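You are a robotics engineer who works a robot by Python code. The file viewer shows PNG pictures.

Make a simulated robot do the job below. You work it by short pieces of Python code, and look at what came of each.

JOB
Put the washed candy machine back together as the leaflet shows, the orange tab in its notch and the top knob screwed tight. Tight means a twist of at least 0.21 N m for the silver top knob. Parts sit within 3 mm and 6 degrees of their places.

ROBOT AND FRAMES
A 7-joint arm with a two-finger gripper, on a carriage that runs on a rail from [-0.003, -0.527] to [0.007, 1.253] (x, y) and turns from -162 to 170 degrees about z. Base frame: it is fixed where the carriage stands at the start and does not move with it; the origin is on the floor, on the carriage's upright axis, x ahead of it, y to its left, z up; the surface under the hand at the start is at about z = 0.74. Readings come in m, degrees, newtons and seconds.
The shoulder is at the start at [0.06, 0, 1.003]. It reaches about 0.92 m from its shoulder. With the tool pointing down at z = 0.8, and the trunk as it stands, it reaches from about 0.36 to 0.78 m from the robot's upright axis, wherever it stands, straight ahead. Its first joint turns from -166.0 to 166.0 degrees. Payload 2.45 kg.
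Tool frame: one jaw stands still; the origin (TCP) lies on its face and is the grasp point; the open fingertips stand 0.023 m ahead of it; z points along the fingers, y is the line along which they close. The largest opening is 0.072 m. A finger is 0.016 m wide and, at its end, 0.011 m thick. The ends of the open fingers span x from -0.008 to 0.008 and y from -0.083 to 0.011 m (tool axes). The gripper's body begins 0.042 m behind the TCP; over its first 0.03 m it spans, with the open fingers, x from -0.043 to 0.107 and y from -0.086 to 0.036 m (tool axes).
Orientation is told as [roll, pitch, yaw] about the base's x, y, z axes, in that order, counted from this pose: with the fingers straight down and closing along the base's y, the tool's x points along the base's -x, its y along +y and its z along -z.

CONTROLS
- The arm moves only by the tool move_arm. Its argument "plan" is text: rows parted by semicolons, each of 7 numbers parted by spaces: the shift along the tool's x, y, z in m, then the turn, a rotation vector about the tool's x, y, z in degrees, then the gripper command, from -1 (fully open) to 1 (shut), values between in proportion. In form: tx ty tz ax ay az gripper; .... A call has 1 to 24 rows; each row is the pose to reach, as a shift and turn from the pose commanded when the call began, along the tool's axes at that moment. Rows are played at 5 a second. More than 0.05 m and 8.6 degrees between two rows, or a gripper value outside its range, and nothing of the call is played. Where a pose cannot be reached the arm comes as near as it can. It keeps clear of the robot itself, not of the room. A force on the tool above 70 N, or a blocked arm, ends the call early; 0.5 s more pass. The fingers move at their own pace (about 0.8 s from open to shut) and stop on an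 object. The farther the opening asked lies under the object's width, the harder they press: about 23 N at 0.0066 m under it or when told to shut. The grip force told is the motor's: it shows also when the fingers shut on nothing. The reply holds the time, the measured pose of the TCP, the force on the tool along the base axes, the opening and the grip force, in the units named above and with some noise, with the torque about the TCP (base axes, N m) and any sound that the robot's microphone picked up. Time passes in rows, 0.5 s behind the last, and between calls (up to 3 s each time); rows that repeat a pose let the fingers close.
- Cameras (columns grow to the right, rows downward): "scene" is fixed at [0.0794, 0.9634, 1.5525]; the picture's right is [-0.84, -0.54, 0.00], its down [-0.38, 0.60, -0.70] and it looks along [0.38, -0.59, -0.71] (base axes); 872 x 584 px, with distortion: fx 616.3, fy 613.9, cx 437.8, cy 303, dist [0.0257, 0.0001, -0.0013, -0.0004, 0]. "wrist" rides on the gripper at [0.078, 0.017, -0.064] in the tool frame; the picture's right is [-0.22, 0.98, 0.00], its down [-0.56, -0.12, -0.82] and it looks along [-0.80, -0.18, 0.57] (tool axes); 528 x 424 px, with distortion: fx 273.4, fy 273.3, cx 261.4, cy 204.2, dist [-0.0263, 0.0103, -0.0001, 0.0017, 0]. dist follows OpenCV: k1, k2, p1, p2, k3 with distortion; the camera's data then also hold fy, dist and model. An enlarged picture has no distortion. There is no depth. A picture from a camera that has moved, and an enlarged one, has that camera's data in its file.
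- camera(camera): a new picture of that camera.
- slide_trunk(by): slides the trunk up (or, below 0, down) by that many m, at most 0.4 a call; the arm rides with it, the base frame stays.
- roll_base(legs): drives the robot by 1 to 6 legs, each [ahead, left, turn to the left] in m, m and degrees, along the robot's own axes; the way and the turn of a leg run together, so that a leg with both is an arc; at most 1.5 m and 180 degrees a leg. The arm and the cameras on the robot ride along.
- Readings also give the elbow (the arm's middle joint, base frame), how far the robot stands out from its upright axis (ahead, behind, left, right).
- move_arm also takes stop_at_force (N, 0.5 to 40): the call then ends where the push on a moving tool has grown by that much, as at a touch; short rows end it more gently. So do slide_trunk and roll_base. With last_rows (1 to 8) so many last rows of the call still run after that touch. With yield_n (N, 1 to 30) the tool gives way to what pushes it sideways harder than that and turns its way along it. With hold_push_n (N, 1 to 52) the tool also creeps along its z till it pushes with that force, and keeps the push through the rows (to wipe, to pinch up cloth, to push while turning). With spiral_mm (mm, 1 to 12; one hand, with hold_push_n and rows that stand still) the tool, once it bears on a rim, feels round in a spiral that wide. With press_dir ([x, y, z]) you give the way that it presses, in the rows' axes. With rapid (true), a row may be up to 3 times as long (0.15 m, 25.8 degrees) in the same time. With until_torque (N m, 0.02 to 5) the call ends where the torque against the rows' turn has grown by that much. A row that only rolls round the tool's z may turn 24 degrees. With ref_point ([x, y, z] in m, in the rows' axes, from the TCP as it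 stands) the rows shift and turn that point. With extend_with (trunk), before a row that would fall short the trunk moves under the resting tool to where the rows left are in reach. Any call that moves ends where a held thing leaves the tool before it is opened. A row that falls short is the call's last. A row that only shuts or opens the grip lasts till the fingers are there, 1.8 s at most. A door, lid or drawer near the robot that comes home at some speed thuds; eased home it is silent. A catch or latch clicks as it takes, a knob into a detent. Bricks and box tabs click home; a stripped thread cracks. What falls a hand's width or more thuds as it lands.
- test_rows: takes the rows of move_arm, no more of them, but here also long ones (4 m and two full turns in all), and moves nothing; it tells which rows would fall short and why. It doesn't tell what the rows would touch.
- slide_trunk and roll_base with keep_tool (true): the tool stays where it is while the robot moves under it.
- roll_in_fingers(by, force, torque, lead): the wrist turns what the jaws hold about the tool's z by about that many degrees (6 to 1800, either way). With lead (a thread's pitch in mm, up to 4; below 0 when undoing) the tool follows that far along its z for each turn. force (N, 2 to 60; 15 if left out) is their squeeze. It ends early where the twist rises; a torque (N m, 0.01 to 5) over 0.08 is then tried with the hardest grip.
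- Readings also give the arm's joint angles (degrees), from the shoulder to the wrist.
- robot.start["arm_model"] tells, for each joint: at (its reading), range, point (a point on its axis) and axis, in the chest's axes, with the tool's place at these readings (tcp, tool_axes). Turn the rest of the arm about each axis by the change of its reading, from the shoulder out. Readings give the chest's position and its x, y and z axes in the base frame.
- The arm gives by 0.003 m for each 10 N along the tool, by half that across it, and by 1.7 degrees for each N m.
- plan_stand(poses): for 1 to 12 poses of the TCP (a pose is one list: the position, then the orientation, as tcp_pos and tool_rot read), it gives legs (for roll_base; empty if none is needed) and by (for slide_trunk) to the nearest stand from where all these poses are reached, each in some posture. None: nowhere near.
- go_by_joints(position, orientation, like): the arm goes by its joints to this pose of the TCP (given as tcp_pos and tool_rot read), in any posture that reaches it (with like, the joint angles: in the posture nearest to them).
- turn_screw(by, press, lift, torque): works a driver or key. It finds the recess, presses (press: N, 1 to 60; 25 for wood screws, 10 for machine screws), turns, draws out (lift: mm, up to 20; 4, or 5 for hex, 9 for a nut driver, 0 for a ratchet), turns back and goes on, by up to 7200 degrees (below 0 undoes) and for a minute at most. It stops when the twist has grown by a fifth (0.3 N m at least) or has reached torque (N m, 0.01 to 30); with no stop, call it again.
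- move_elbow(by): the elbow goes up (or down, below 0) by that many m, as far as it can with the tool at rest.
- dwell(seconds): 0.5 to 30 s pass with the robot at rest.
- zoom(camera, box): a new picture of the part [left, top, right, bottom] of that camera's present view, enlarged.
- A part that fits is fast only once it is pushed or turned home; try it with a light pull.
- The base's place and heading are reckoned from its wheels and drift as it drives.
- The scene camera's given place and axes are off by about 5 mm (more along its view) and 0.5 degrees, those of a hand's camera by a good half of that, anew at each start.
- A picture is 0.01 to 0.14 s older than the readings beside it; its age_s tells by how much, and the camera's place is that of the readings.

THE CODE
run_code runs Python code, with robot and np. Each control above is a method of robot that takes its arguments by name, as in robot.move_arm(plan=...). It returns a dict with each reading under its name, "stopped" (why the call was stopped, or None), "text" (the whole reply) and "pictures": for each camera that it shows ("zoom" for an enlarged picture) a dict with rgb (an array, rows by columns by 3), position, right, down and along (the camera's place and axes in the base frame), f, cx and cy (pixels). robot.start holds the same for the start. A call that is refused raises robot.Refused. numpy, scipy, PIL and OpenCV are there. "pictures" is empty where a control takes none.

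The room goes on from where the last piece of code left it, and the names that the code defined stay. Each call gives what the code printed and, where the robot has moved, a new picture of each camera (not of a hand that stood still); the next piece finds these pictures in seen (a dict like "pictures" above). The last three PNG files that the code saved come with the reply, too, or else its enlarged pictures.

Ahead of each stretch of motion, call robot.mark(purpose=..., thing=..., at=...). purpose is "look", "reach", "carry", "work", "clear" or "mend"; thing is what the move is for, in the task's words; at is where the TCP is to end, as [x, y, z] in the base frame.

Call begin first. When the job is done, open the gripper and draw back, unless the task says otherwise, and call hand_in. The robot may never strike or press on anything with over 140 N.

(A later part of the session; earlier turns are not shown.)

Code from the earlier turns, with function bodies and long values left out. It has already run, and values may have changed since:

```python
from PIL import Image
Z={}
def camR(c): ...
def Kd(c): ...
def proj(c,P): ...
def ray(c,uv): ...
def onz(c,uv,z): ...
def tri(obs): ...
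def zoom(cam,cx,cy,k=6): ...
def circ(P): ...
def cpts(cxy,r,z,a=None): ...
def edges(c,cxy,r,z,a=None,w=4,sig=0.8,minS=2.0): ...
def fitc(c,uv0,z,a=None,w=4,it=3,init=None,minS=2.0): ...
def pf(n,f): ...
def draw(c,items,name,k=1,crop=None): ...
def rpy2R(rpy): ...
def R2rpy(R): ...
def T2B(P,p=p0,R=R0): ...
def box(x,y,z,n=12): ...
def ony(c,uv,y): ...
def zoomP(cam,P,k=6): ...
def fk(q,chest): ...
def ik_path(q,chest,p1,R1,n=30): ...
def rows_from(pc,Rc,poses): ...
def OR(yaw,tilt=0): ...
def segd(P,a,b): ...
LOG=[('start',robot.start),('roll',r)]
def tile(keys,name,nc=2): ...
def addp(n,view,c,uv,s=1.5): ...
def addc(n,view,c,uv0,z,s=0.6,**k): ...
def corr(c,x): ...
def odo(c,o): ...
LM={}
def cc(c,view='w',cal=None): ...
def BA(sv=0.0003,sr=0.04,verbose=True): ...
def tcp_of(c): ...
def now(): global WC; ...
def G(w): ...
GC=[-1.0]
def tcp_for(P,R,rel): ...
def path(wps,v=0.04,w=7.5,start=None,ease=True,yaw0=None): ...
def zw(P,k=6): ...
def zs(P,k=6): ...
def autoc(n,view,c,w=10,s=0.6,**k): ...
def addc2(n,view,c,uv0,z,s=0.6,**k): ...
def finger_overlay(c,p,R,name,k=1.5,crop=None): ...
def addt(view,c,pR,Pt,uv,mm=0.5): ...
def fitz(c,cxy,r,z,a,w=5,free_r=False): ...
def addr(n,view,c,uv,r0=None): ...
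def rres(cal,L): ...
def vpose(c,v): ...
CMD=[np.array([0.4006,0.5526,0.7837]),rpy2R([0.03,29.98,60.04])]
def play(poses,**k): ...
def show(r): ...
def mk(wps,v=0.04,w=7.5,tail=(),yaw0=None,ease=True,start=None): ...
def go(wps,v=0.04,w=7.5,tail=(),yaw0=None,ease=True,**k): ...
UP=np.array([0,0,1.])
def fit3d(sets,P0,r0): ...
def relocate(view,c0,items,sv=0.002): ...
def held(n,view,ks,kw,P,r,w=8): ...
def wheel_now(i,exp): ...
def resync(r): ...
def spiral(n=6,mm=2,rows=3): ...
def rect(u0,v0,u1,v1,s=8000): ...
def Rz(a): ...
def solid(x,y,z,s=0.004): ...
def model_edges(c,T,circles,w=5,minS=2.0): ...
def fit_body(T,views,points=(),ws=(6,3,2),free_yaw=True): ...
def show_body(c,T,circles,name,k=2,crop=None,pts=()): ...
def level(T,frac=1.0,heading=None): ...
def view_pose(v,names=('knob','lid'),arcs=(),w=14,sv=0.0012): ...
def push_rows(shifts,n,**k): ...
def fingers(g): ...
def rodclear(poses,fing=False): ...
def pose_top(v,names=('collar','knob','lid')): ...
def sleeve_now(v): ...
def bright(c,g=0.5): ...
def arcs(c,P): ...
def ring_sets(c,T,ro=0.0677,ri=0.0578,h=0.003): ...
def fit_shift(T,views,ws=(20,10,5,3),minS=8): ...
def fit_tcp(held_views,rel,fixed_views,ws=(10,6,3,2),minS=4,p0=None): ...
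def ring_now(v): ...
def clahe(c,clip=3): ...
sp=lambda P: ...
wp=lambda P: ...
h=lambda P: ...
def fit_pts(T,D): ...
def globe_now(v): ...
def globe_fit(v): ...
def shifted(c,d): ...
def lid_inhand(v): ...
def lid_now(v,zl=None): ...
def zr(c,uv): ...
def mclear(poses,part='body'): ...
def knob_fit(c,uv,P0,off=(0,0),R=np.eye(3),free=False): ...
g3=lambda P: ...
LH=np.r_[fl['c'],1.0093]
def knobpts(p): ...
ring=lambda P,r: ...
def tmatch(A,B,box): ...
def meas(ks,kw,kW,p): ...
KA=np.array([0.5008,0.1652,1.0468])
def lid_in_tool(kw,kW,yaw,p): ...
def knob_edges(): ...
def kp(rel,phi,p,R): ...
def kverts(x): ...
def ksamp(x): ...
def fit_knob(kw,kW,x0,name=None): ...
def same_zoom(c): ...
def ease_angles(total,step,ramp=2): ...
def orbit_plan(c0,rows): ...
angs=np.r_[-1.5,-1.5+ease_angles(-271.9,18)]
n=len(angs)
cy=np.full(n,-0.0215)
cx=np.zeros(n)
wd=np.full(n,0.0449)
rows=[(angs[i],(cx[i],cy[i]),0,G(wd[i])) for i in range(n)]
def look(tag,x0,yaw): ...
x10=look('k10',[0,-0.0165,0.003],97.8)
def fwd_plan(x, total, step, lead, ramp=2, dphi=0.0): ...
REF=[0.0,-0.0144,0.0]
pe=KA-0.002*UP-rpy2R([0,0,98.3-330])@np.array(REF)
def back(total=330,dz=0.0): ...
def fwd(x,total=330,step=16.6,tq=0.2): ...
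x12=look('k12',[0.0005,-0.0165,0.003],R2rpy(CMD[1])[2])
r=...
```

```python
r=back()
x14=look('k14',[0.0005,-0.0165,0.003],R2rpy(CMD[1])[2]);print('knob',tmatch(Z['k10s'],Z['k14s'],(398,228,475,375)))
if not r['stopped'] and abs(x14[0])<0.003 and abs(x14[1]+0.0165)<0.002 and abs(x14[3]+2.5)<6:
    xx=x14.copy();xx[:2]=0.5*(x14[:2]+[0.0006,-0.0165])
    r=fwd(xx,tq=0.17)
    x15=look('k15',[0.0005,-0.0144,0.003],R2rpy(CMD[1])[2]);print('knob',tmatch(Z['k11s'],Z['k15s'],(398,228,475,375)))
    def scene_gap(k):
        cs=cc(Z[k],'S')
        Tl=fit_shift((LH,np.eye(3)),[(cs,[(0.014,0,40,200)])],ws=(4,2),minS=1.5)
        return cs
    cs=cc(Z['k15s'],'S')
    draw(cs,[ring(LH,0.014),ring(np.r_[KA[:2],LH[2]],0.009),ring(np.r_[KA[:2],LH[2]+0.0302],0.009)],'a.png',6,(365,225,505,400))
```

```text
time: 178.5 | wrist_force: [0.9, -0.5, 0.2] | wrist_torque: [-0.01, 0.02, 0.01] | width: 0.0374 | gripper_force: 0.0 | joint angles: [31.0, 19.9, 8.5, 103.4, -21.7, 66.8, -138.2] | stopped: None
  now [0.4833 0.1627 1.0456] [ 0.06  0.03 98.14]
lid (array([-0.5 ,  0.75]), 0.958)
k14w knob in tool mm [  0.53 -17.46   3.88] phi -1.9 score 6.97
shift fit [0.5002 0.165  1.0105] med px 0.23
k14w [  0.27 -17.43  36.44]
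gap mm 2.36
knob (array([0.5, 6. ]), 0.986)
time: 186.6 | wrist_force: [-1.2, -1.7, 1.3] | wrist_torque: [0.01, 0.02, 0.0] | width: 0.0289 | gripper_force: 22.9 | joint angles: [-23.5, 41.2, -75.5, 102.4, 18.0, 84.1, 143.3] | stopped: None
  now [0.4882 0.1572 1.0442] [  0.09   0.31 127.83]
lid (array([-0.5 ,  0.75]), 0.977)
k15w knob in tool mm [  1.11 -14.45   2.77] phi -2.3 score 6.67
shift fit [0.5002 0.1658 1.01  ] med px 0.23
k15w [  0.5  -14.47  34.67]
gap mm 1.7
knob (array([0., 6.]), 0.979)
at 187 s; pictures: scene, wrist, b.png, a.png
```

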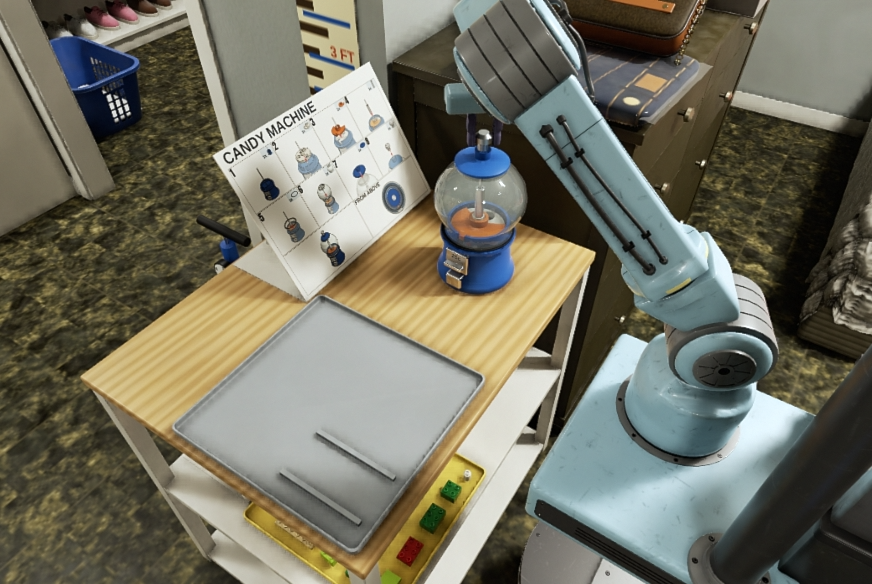

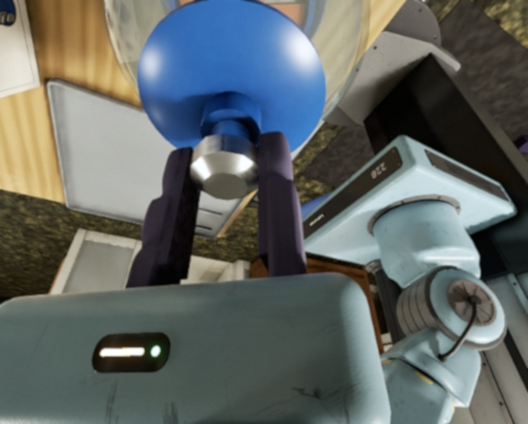

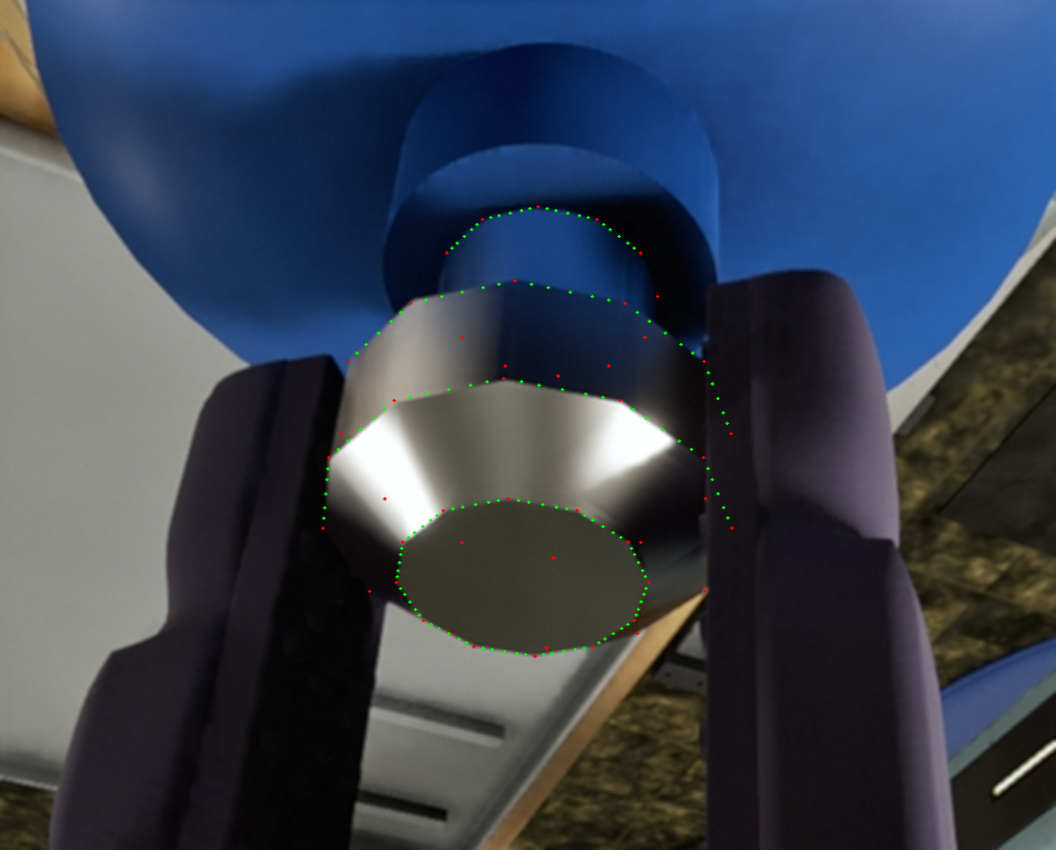

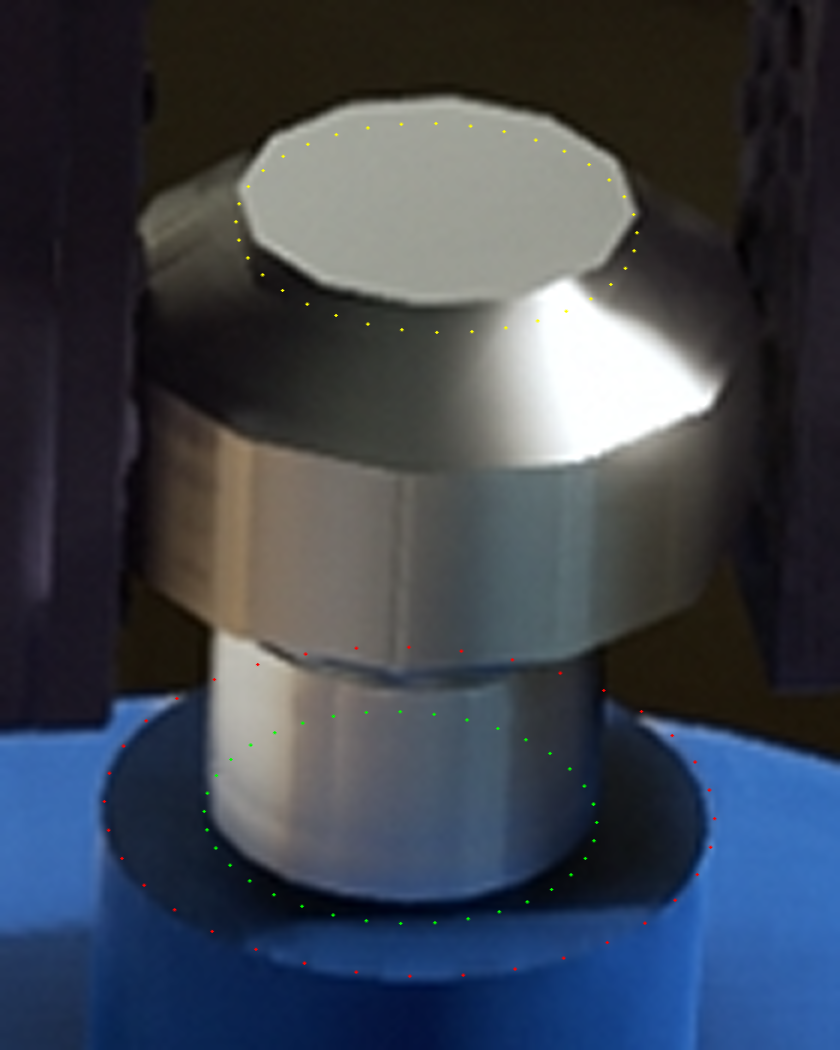

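```python
Z['b15']=zs(np.array([0.5,0.165,0.85]),3.5)
print('base',tmatch(Z['k9b'],Z['b15'],(310,360,410,520)))
r=back()
x16=look('k16',[0.0005,-0.0165,0.003],R2rpy(CMD[1])[2]);print('knob',tmatch(Z['k10s'],Z['k16s'],(398,228,475,375)))
if not r['stopped'] and abs(x16[0])<0.003 and abs(x16[1]+0.0165)<0.002 and abs(x16[3]+2.5)<6:
    xx=x16.copy();xx[:2]=0.5*(x16[:2]+[0.0006,-0.0165])
    r=fwd(xx,tq=0.16)
    x17=look('k17',[0.0005,-0.0144,0.003],R2rpy(CMD[1])[2]);print('knob',tmatch(Z['k11s'],Z['k17s'],(398,228,475,375)))
    cs=cc(Z['k17s'],'S')
    draw(cs,[ring(LH,0.014),ring(np.r_[KA[:2],LH[2]],0.009),ring(np.r_[KA[:2],LH[2]+0.0302],0.009)],'a.png',6,(365,225,505,400))
```

```text
base (array([ 0.  , -0.25]), 0.991)
time: 192.6 | wrist_force: [0.4, 0.5, 0.1] | wrist_torque: [0.03, -0.02, 0.01] | width: 0.0375 | gripper_force: 0.1 | joint angles: [31.4, 20.2, 9.5, 103.7, -22.0, 66.1, -137.5] | stopped: None
  now [0.4849 0.1651 1.0429] [ 0.03  0.04 98.45]
lid (array([-0.5 ,  0.75]), 0.956)
k16w knob in tool mm [  1.85 -16.05   2.13] phi -1.5 score 6.78
shift fit [0.5008 0.1666 1.0099] med px 0.23
k16w [  1.57 -15.99  33.83]
gap mm 1.5
knob (array([0.25, 9.  ]), 0.974)
time: 198.9 | wrist_force: [-0.9, -2.5, -1.0] | wrist_torque: [0.05, 0.02, -0.08] | width: 0.0289 | gripper_force: 23.2 | joint angles: [-5.9, 28.5, -41.9, 97.9, 0.9, 72.6, 62.6] | stopped: stopped in row 18: the torque grew by the amount asked; the commanded pose is now the measured one
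  >> ['stopped in row 18: the torque grew by the amount asked; the commanded pose is now the measured one']
  now [0.5118 0.1559 1.0441] [   0.01   -0.22 -126.22]
lid (array([-0.5,  1. ]), 0.954)
k17w knob in tool mm [  1.63 -14.23   2.53] phi -0.9 score 5.4
shift fit [0.4994 0.1656 1.0108] med px 0.32
k17w [  0.65 -14.7   34.03]
gap mm 1.3
knob (array([-30.,  30.]), 0.169)
at 199 s; pictures: scene, wrist, b.png, a.png
```

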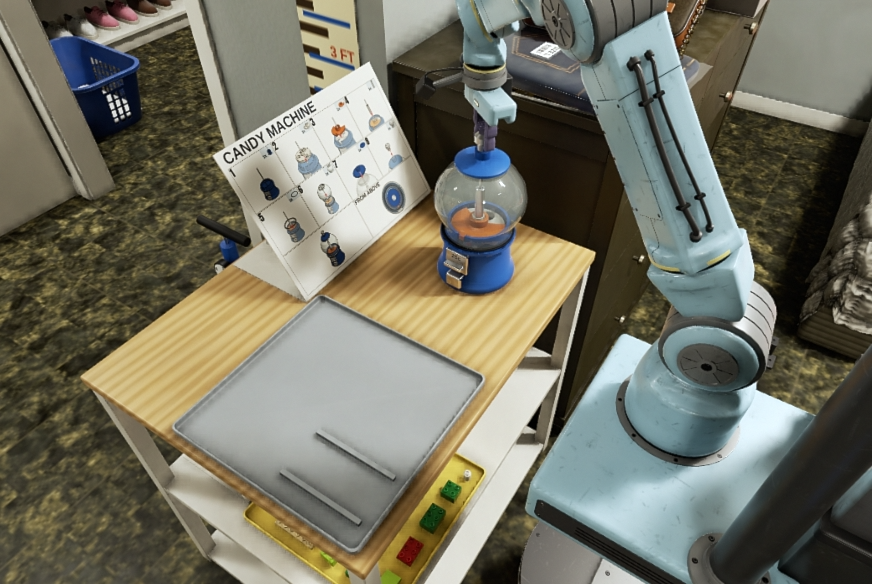

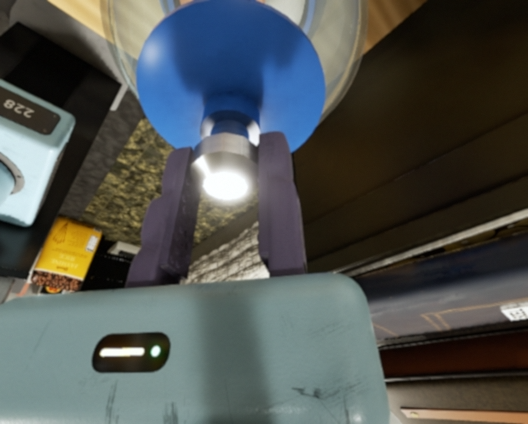

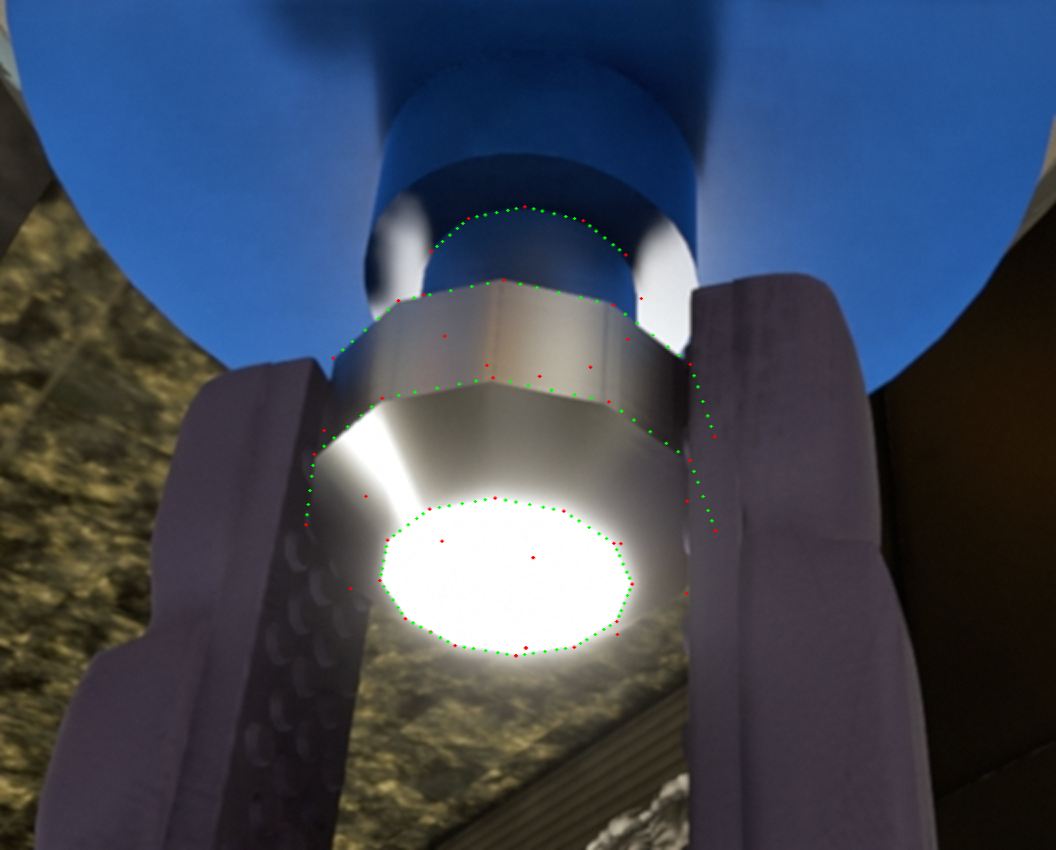

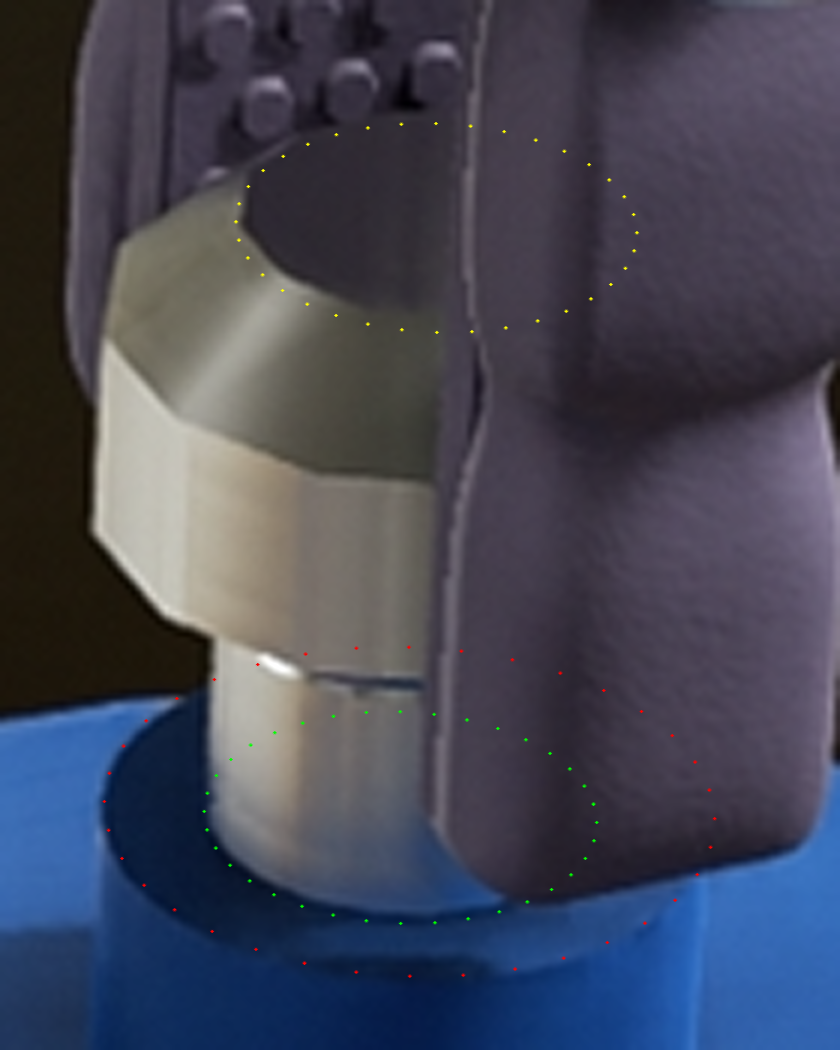

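```python
def twist(r):
    rr=CMD[1]@np.array([0.001,-0.0144,0]);F=np.array(r['wrist_force']);return r['wrist_torque'][2]-np.cross(rr,F)[2]
def basechk(tag):
    Z[tag]=zs(np.array([0.5,0.165,0.85]),3.5);print('base',tmatch(Z['k9b'],Z[tag],(310,360,410,520)),'tab',tmatch(Z['k9b'],Z[tag],(355,305,405,355)))
print('twist before',round(twist(r),3));basechk('b17')
REF2=[0.001,-0.0144,0]
def tighten(total,step,tq,push=6):
    angs=np.arange(step,total+1e-6,step)
    pe=np.r_[KA[:2],CMD[0][2]]-rpy2R([0,0,R2rpy(CMD[1])[2]-total])@np.array(REF2)
    robot.mark(purpose='work',thing='silver top knob',at=pe.round(4).tolist())
    r=robot.move_arm(plan='; '.join(f'0 0 0 0 0 {a_:.2f} 1' for a_ in angs),ref_point=REF2,hold_push_n=push,until_torque=tq);LOG.append(('tight',r));show(r);resync(r)
    print('twist about the knob axis',round(twist(r),3));return r
r=tighten(10,2,0.42);basechk('b18')
x18=look('k18',[0.001,-0.0144,0.003],R2rpy(CMD[1])[2])
```

```text
twist before -0.116
base (array([ 0.  , -0.25]), 0.991) tab (array([0., 0.]), 0.997)
time: 200.2 | wrist_force: [-1.0, -0.4, 4.7] | wrist_torque: [0.05, 0.04, 0.16] | width: 0.0289 | gripper_force: 22.8 | joint angles: [-7.3, 29.2, -44.5, 98.0, 2.2, 73.1, 70.1] | stopped: None
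  now [0.509  0.1537 1.0432] [   0.15   -0.19 -135.57]
twist about the knob axis 0.145
base (array([ 0.  , -0.25]), 0.985) tab (array([0., 0.]), 0.997)
lid (array([-0.5,  1. ]), 0.96)
k18w knob in tool mm [  1.49 -14.33   2.69] phi -1.3 score 6.86
shift fit [0.499  0.1644 1.0095] med px 0.2
k18w [  0.65 -14.64  34.02]
gap mm 1.13
at 200 s; pictures: scene, wrist, b.png, a.png
```

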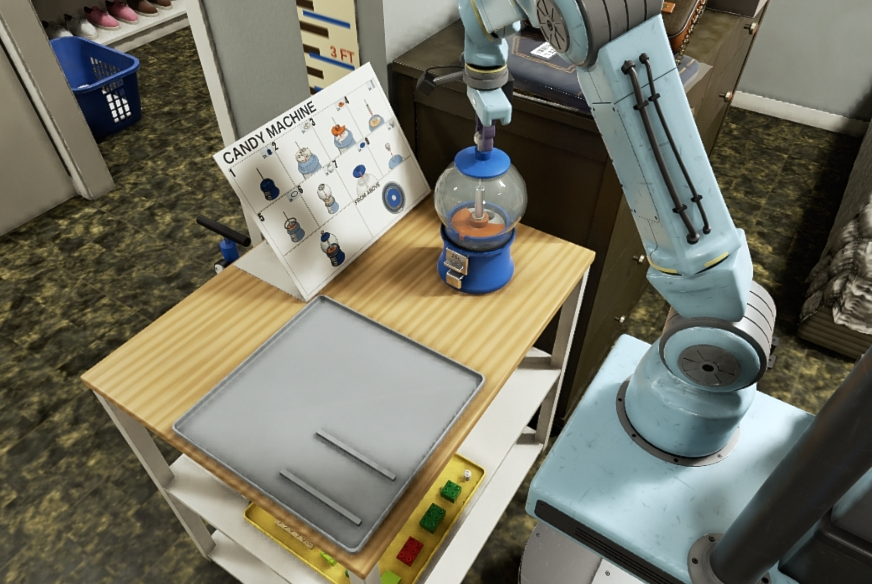

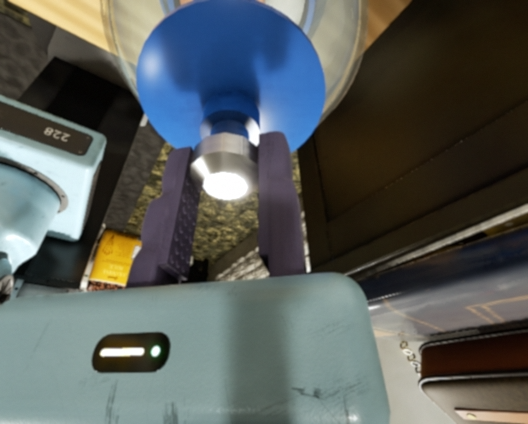

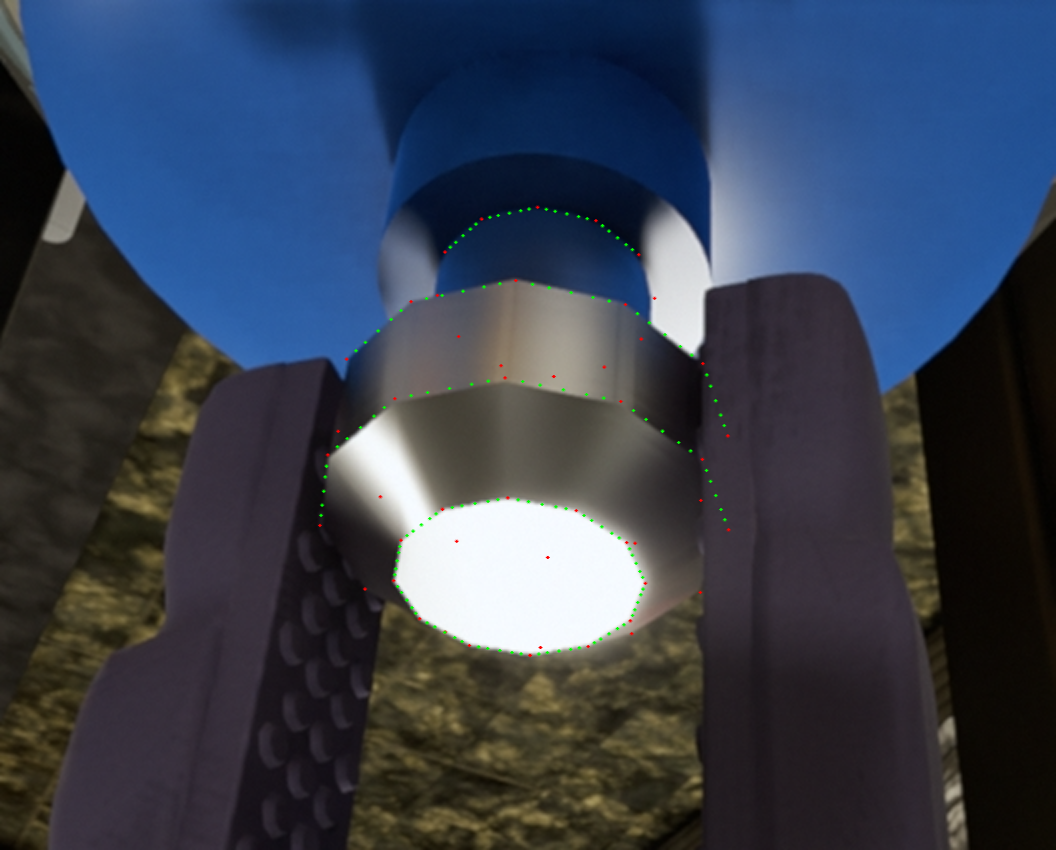

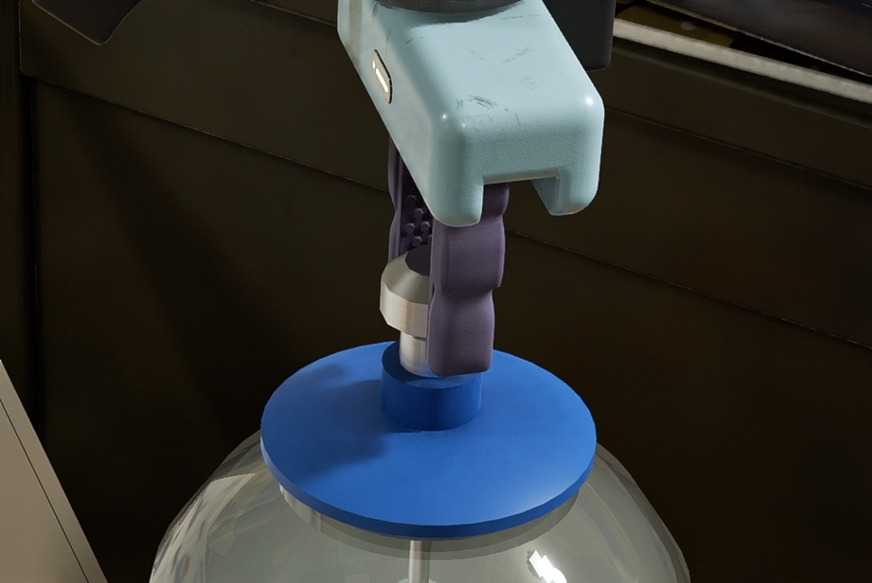

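```python
r=tighten(60,2.5,0.17,push=8);basechk('b19')
x19=look('k19',[0.001,-0.0144,0.003],R2rpy(CMD[1])[2])
tw=[]
for i in range(6):
    q=robot.camera(camera='wrist')
    if 'wrist_torque' in q:tw.append(round(twist(q),3))
print(tw,list(q.keys()))
```

```text
time: 204.0 | wrist_force: [-3.0, -1.9, -0.5] | wrist_torque: [0.03, 0.0, -0.15] | width: 0.0289 | gripper_force: 22.5 | joint angles: [-10.9, 31.0, -51.1, 98.7, 5.6, 74.5, 88.0] | stopped: stopped in row 11: the torque grew by the amount asked; the commanded pose is now the measured one
  >> ['stopped in row 11: the torque grew by the amount asked; the commanded pose is now the measured one']
  now [0.5051 0.1516 1.0426] [   0.08   -0.1  -157.97]
twist about the knob axis -0.2
base (array([ 0.  , -0.25]), 0.99) tab (array([0., 0.]), 0.996)
lid (array([-0.5,  1. ]), 0.978)
k19w knob in tool mm [  1.08 -14.35   2.2 ] phi -7.5 score 6.93
shift fit [0.5001 0.165  1.0101] med px 0.23
k19w [  0.46 -14.42  33.27]
gap mm 0.87
[] ['stopped', 'text', 'taken', 'pictures']
at 204 s; pictures: scene, wrist, b.png, a.png
```

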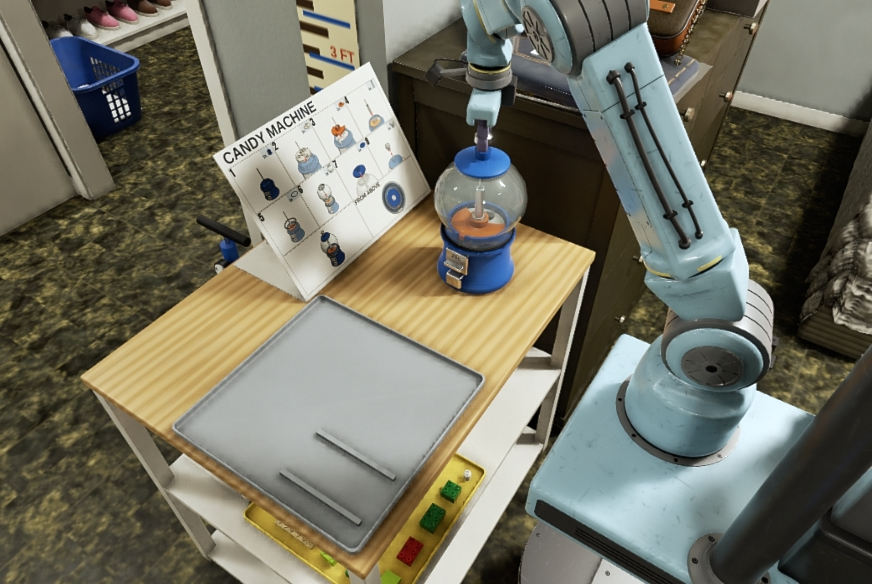

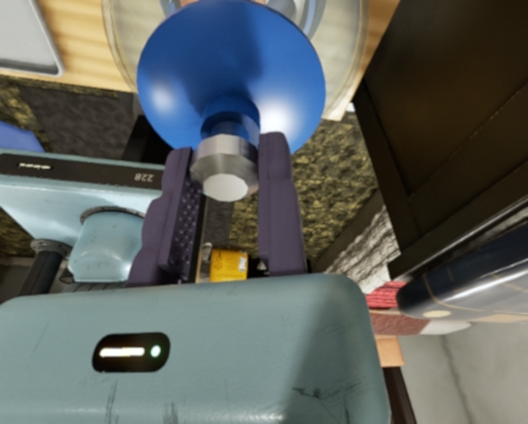

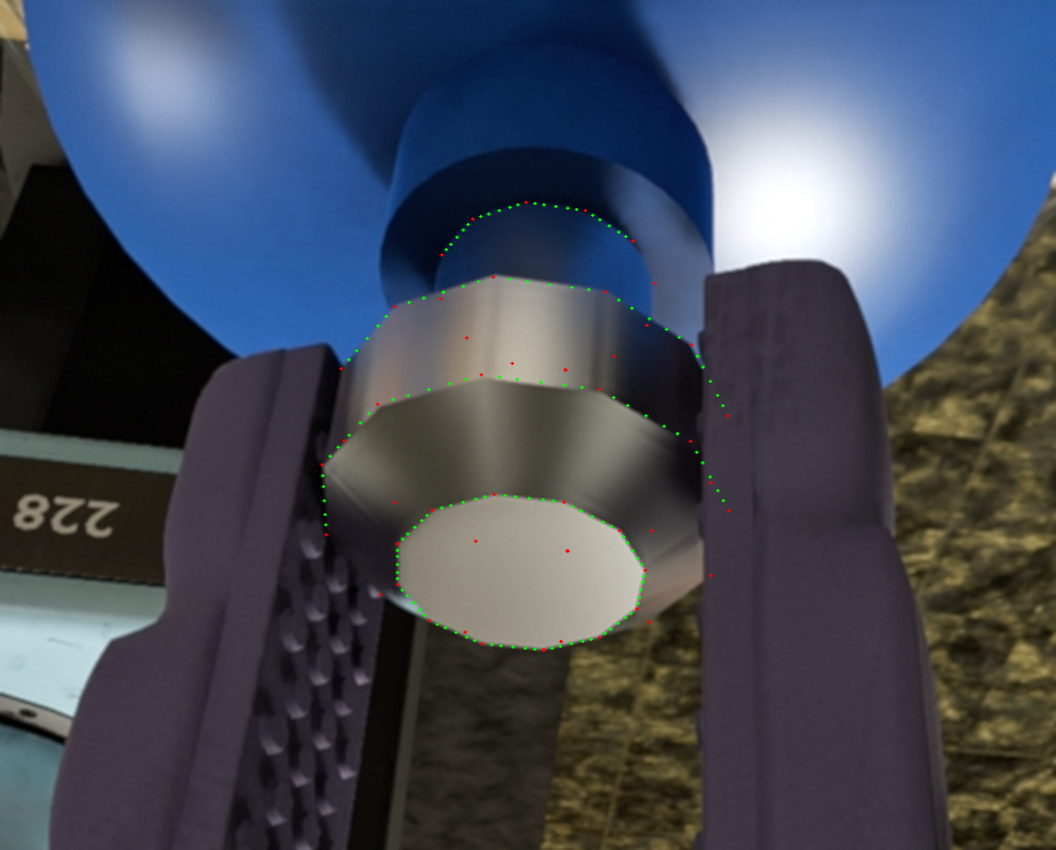

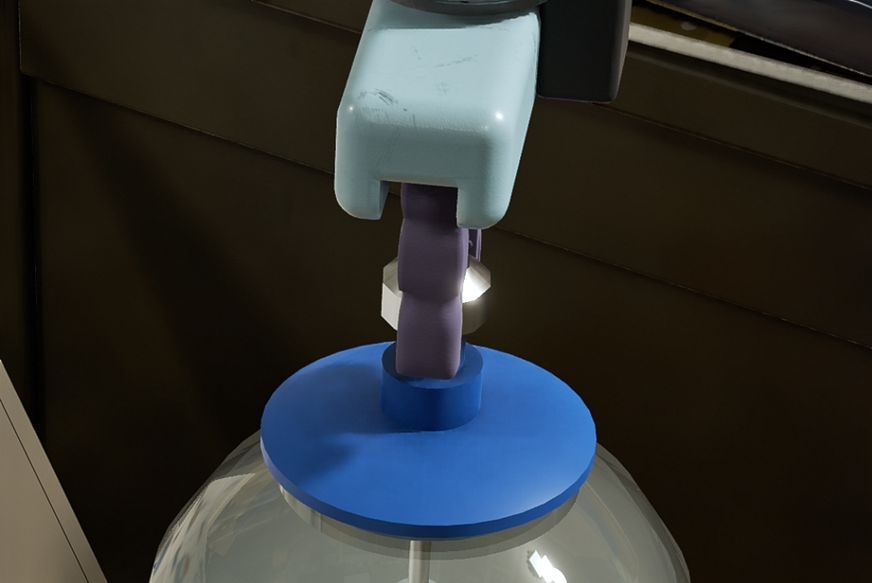

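```python
r=tighten(8,2,0.75,push=5);basechk('b20')
x20=look('k20',[0.001,-0.0144,0.0025],R2rpy(CMD[1])[2])
```

```text
time: 205.4 | wrist_force: [-1.3, 0.2, 4.3] | wrist_torque: [0.04, 0.04, 0.35] | width: 0.0289 | gripper_force: 22.8 | joint angles: [-12.0, 31.4, -53.0, 99.2, 7.3, 74.5, 93.1] | stopped: None
  now [0.5036 0.1517 1.0422] [   0.15    0.47 -164.73]
twist about the knob axis 0.332
base (array([ 0.  , -0.25]), 0.99) tab (array([0., 0.]), 0.996)
lid (array([-0.5,  1. ]), 0.982)
k20w knob in tool mm [  0.69 -14.38   2.18] phi -9.3 score 6.3
shift fit [0.4997 0.1664 1.0082] med px 0.26
k20w [ -0.25 -14.57  33.48]
gap mm 1.1
at 205 s; pictures: scene, wrist, b.png, a.png
```

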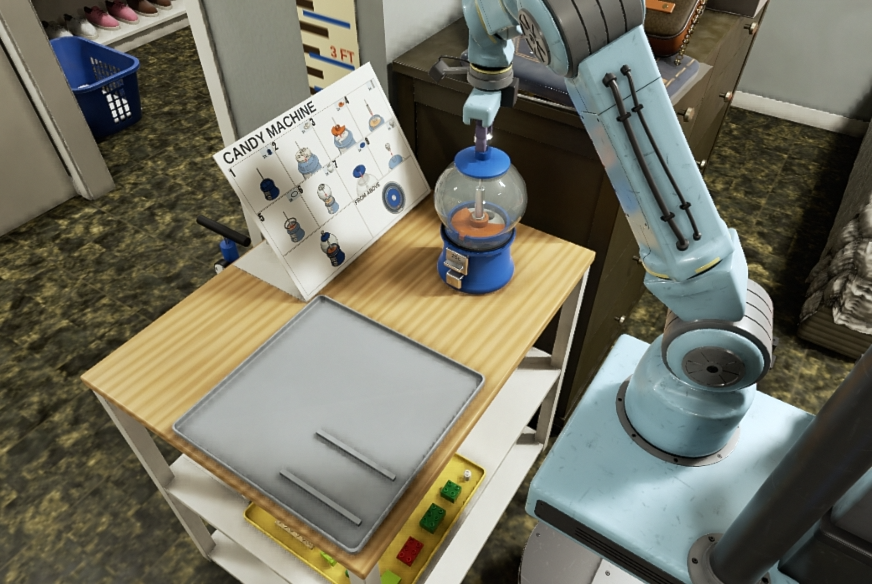

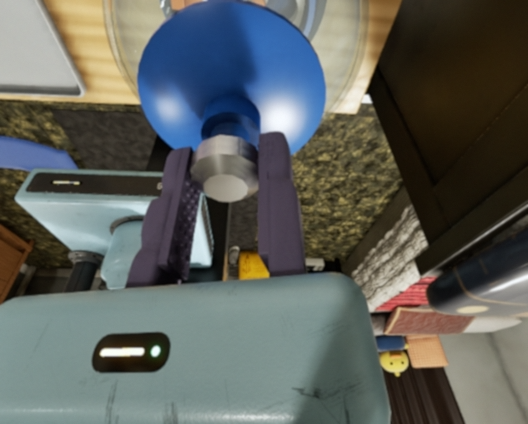

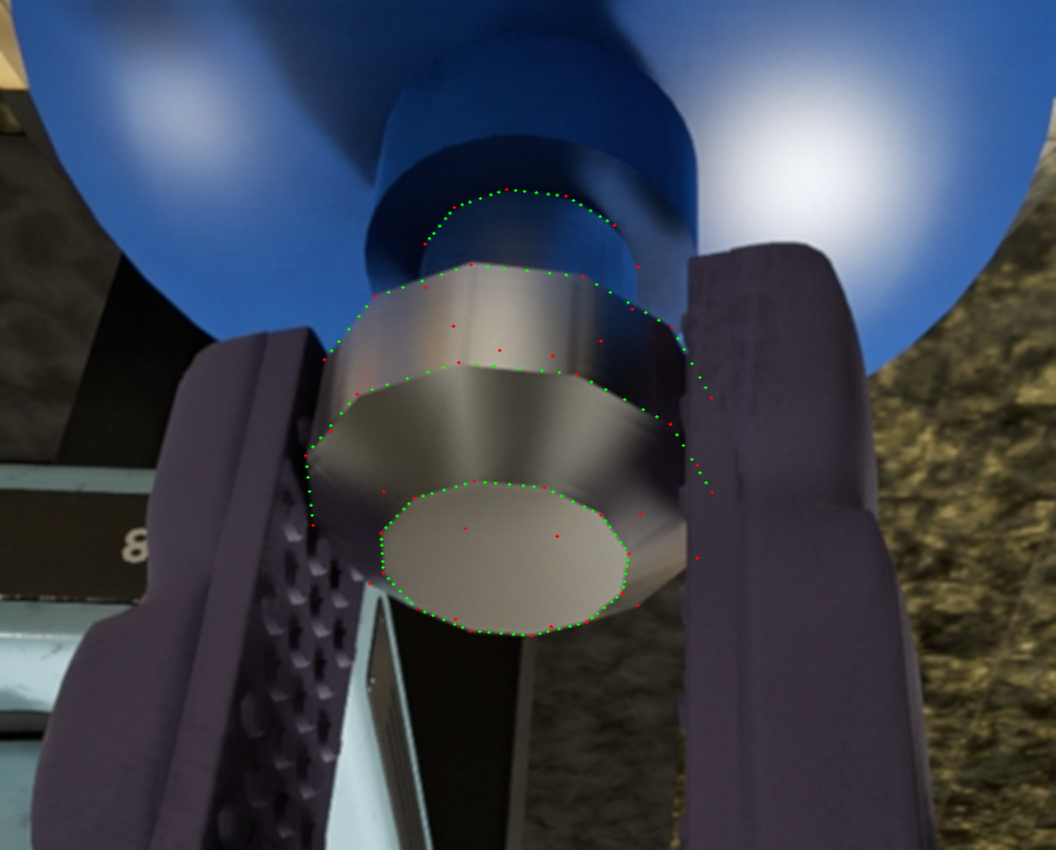

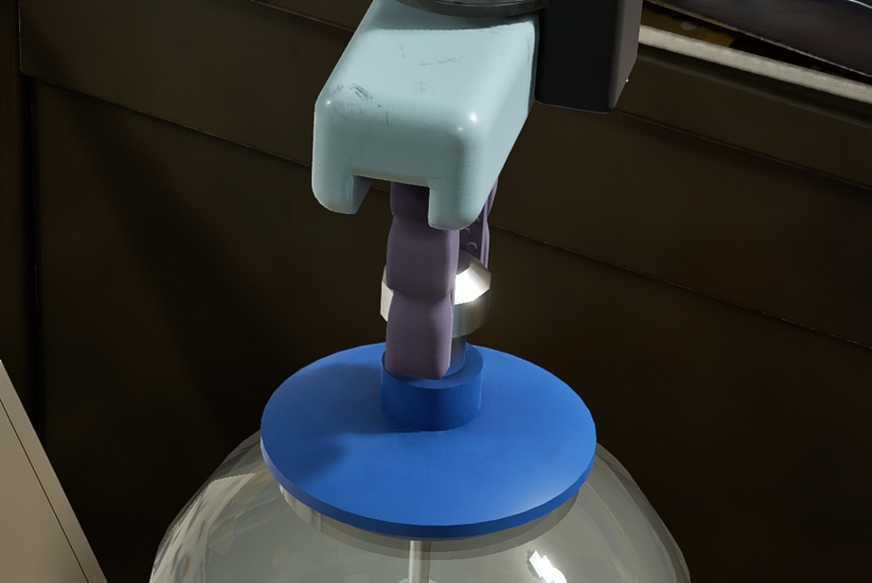

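```python
p_,R_=CMD[0].copy(),CMD[1].copy();ty=R_[:,1]
pe=p_+np.array([-0.05,0.03,0.13])
poses=[(p_,R_,G(0.044)),(p_+0.004*ty+0.003*UP,R_,G(0.055)),(p_+0.006*ty+0.016*UP,R_,-1.0),(p_+0.006*ty+0.04*UP,R_,-1.0),
       (p_+np.array([-0.008,0.0,0.07]),R_,-1.0),(p_+np.array([-0.025,0.012,0.10]),R_,-1.0),(p_+np.array([-0.042,0.024,0.121]),R_,-1.0),(pe,R_,-1.0)]
t_=robot.test_rows(plan=rows_from(*CMD,poses))['text'];print(t_[-200:])
if 'every row is in reach' in t_:
    robot.mark(purpose='clear',thing='silver top knob',at=pe.round(4).tolist())
    r=play(poses)
    basechk('bF');Z['kF']=zs(LM['rod']-0.01*UP,6);Z['nF']=zs(np.array([0.5,0.165,0.865]),6)
    Image.fromarray(Z['kF']['rgb']).save('a.png');Image.fromarray(Z['nF']['rgb']).save('b.png')
    Z['lF']=zoom('scene',325,180,2.4);Image.fromarray(Z['lF']['rgb']).save('c.png')
```

```text
every row is in reach
time: 208.1 | wrist_force: [-0.3, 0.0, 0.3] | wrist_torque: [0.03, 0.01, -0.02] | width: 0.072 | gripper_force: 0.1 | joint angles: [-23.0, 16.4, -59.4, 95.0, -12.8, 91.8, 98.9] | stopped: None
  cmd [0.4536 0.1817 1.1722] rot [  -0.04    0.02 -165.57] cam-cmd [ 1.1  0.2 -1.7] tcp-cmd [ 0.6  1.2 -3.2] fk-cmd [ 0.9  0.1 -3.8] rows 8
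base (array([ 0.  , -0.25]), 0.985) tab (array([0., 0.]), 0.996)
at 208 s; pictures: scene, wrist, a.png, b.png, c.png
```

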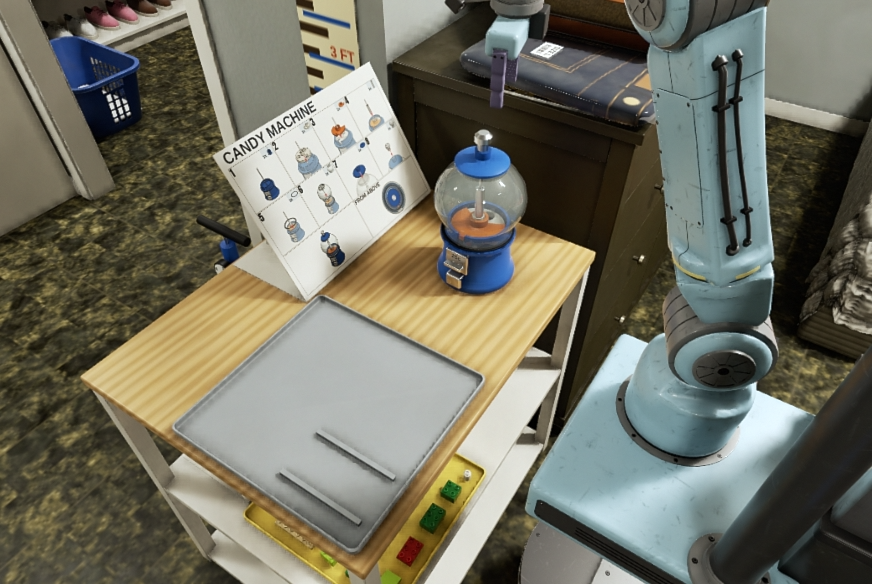

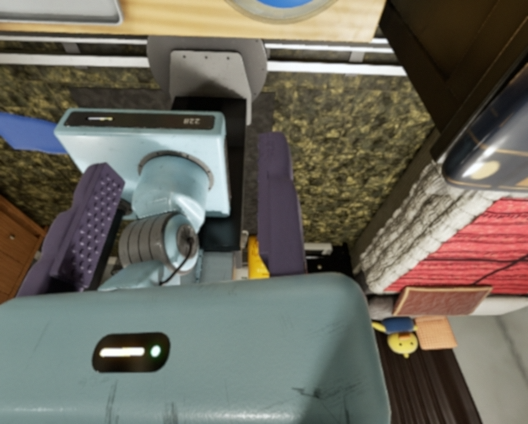

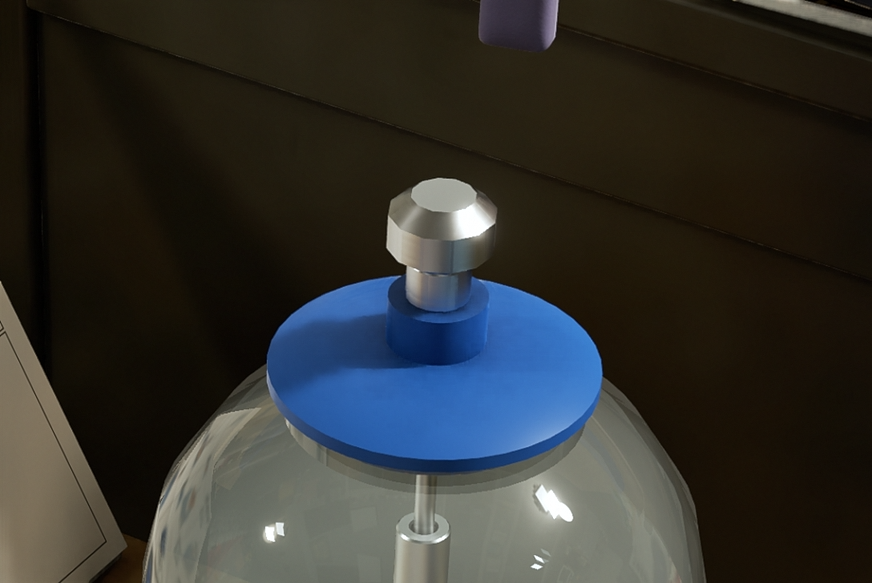

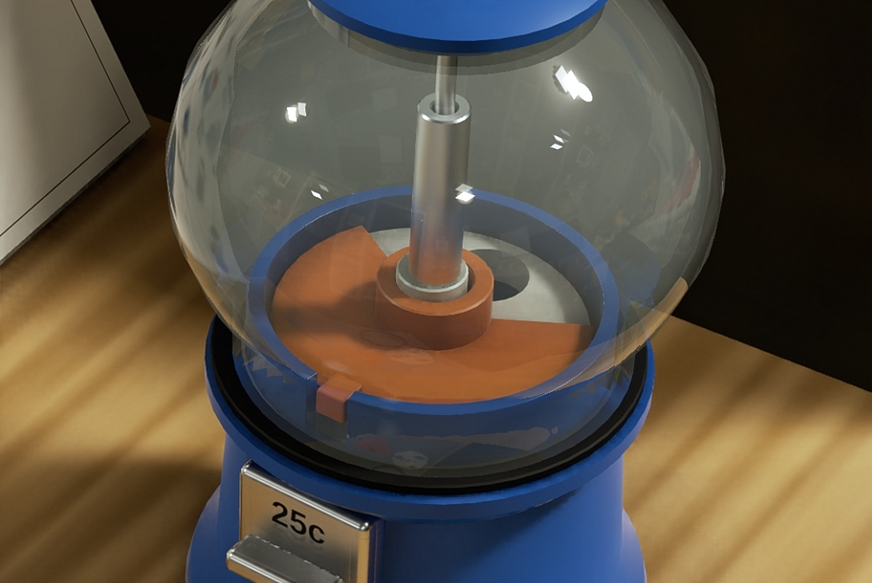

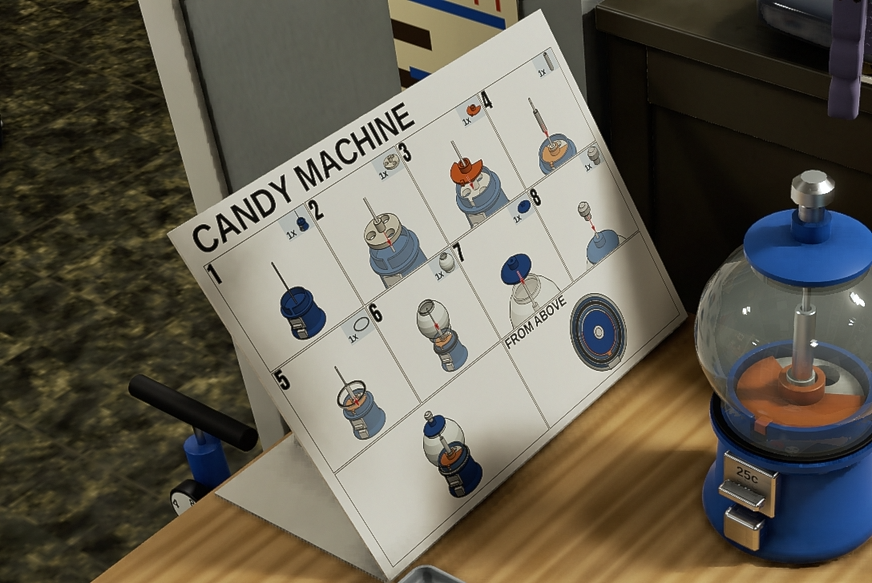

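Request:
hand_in()

```text
Handed in.
```

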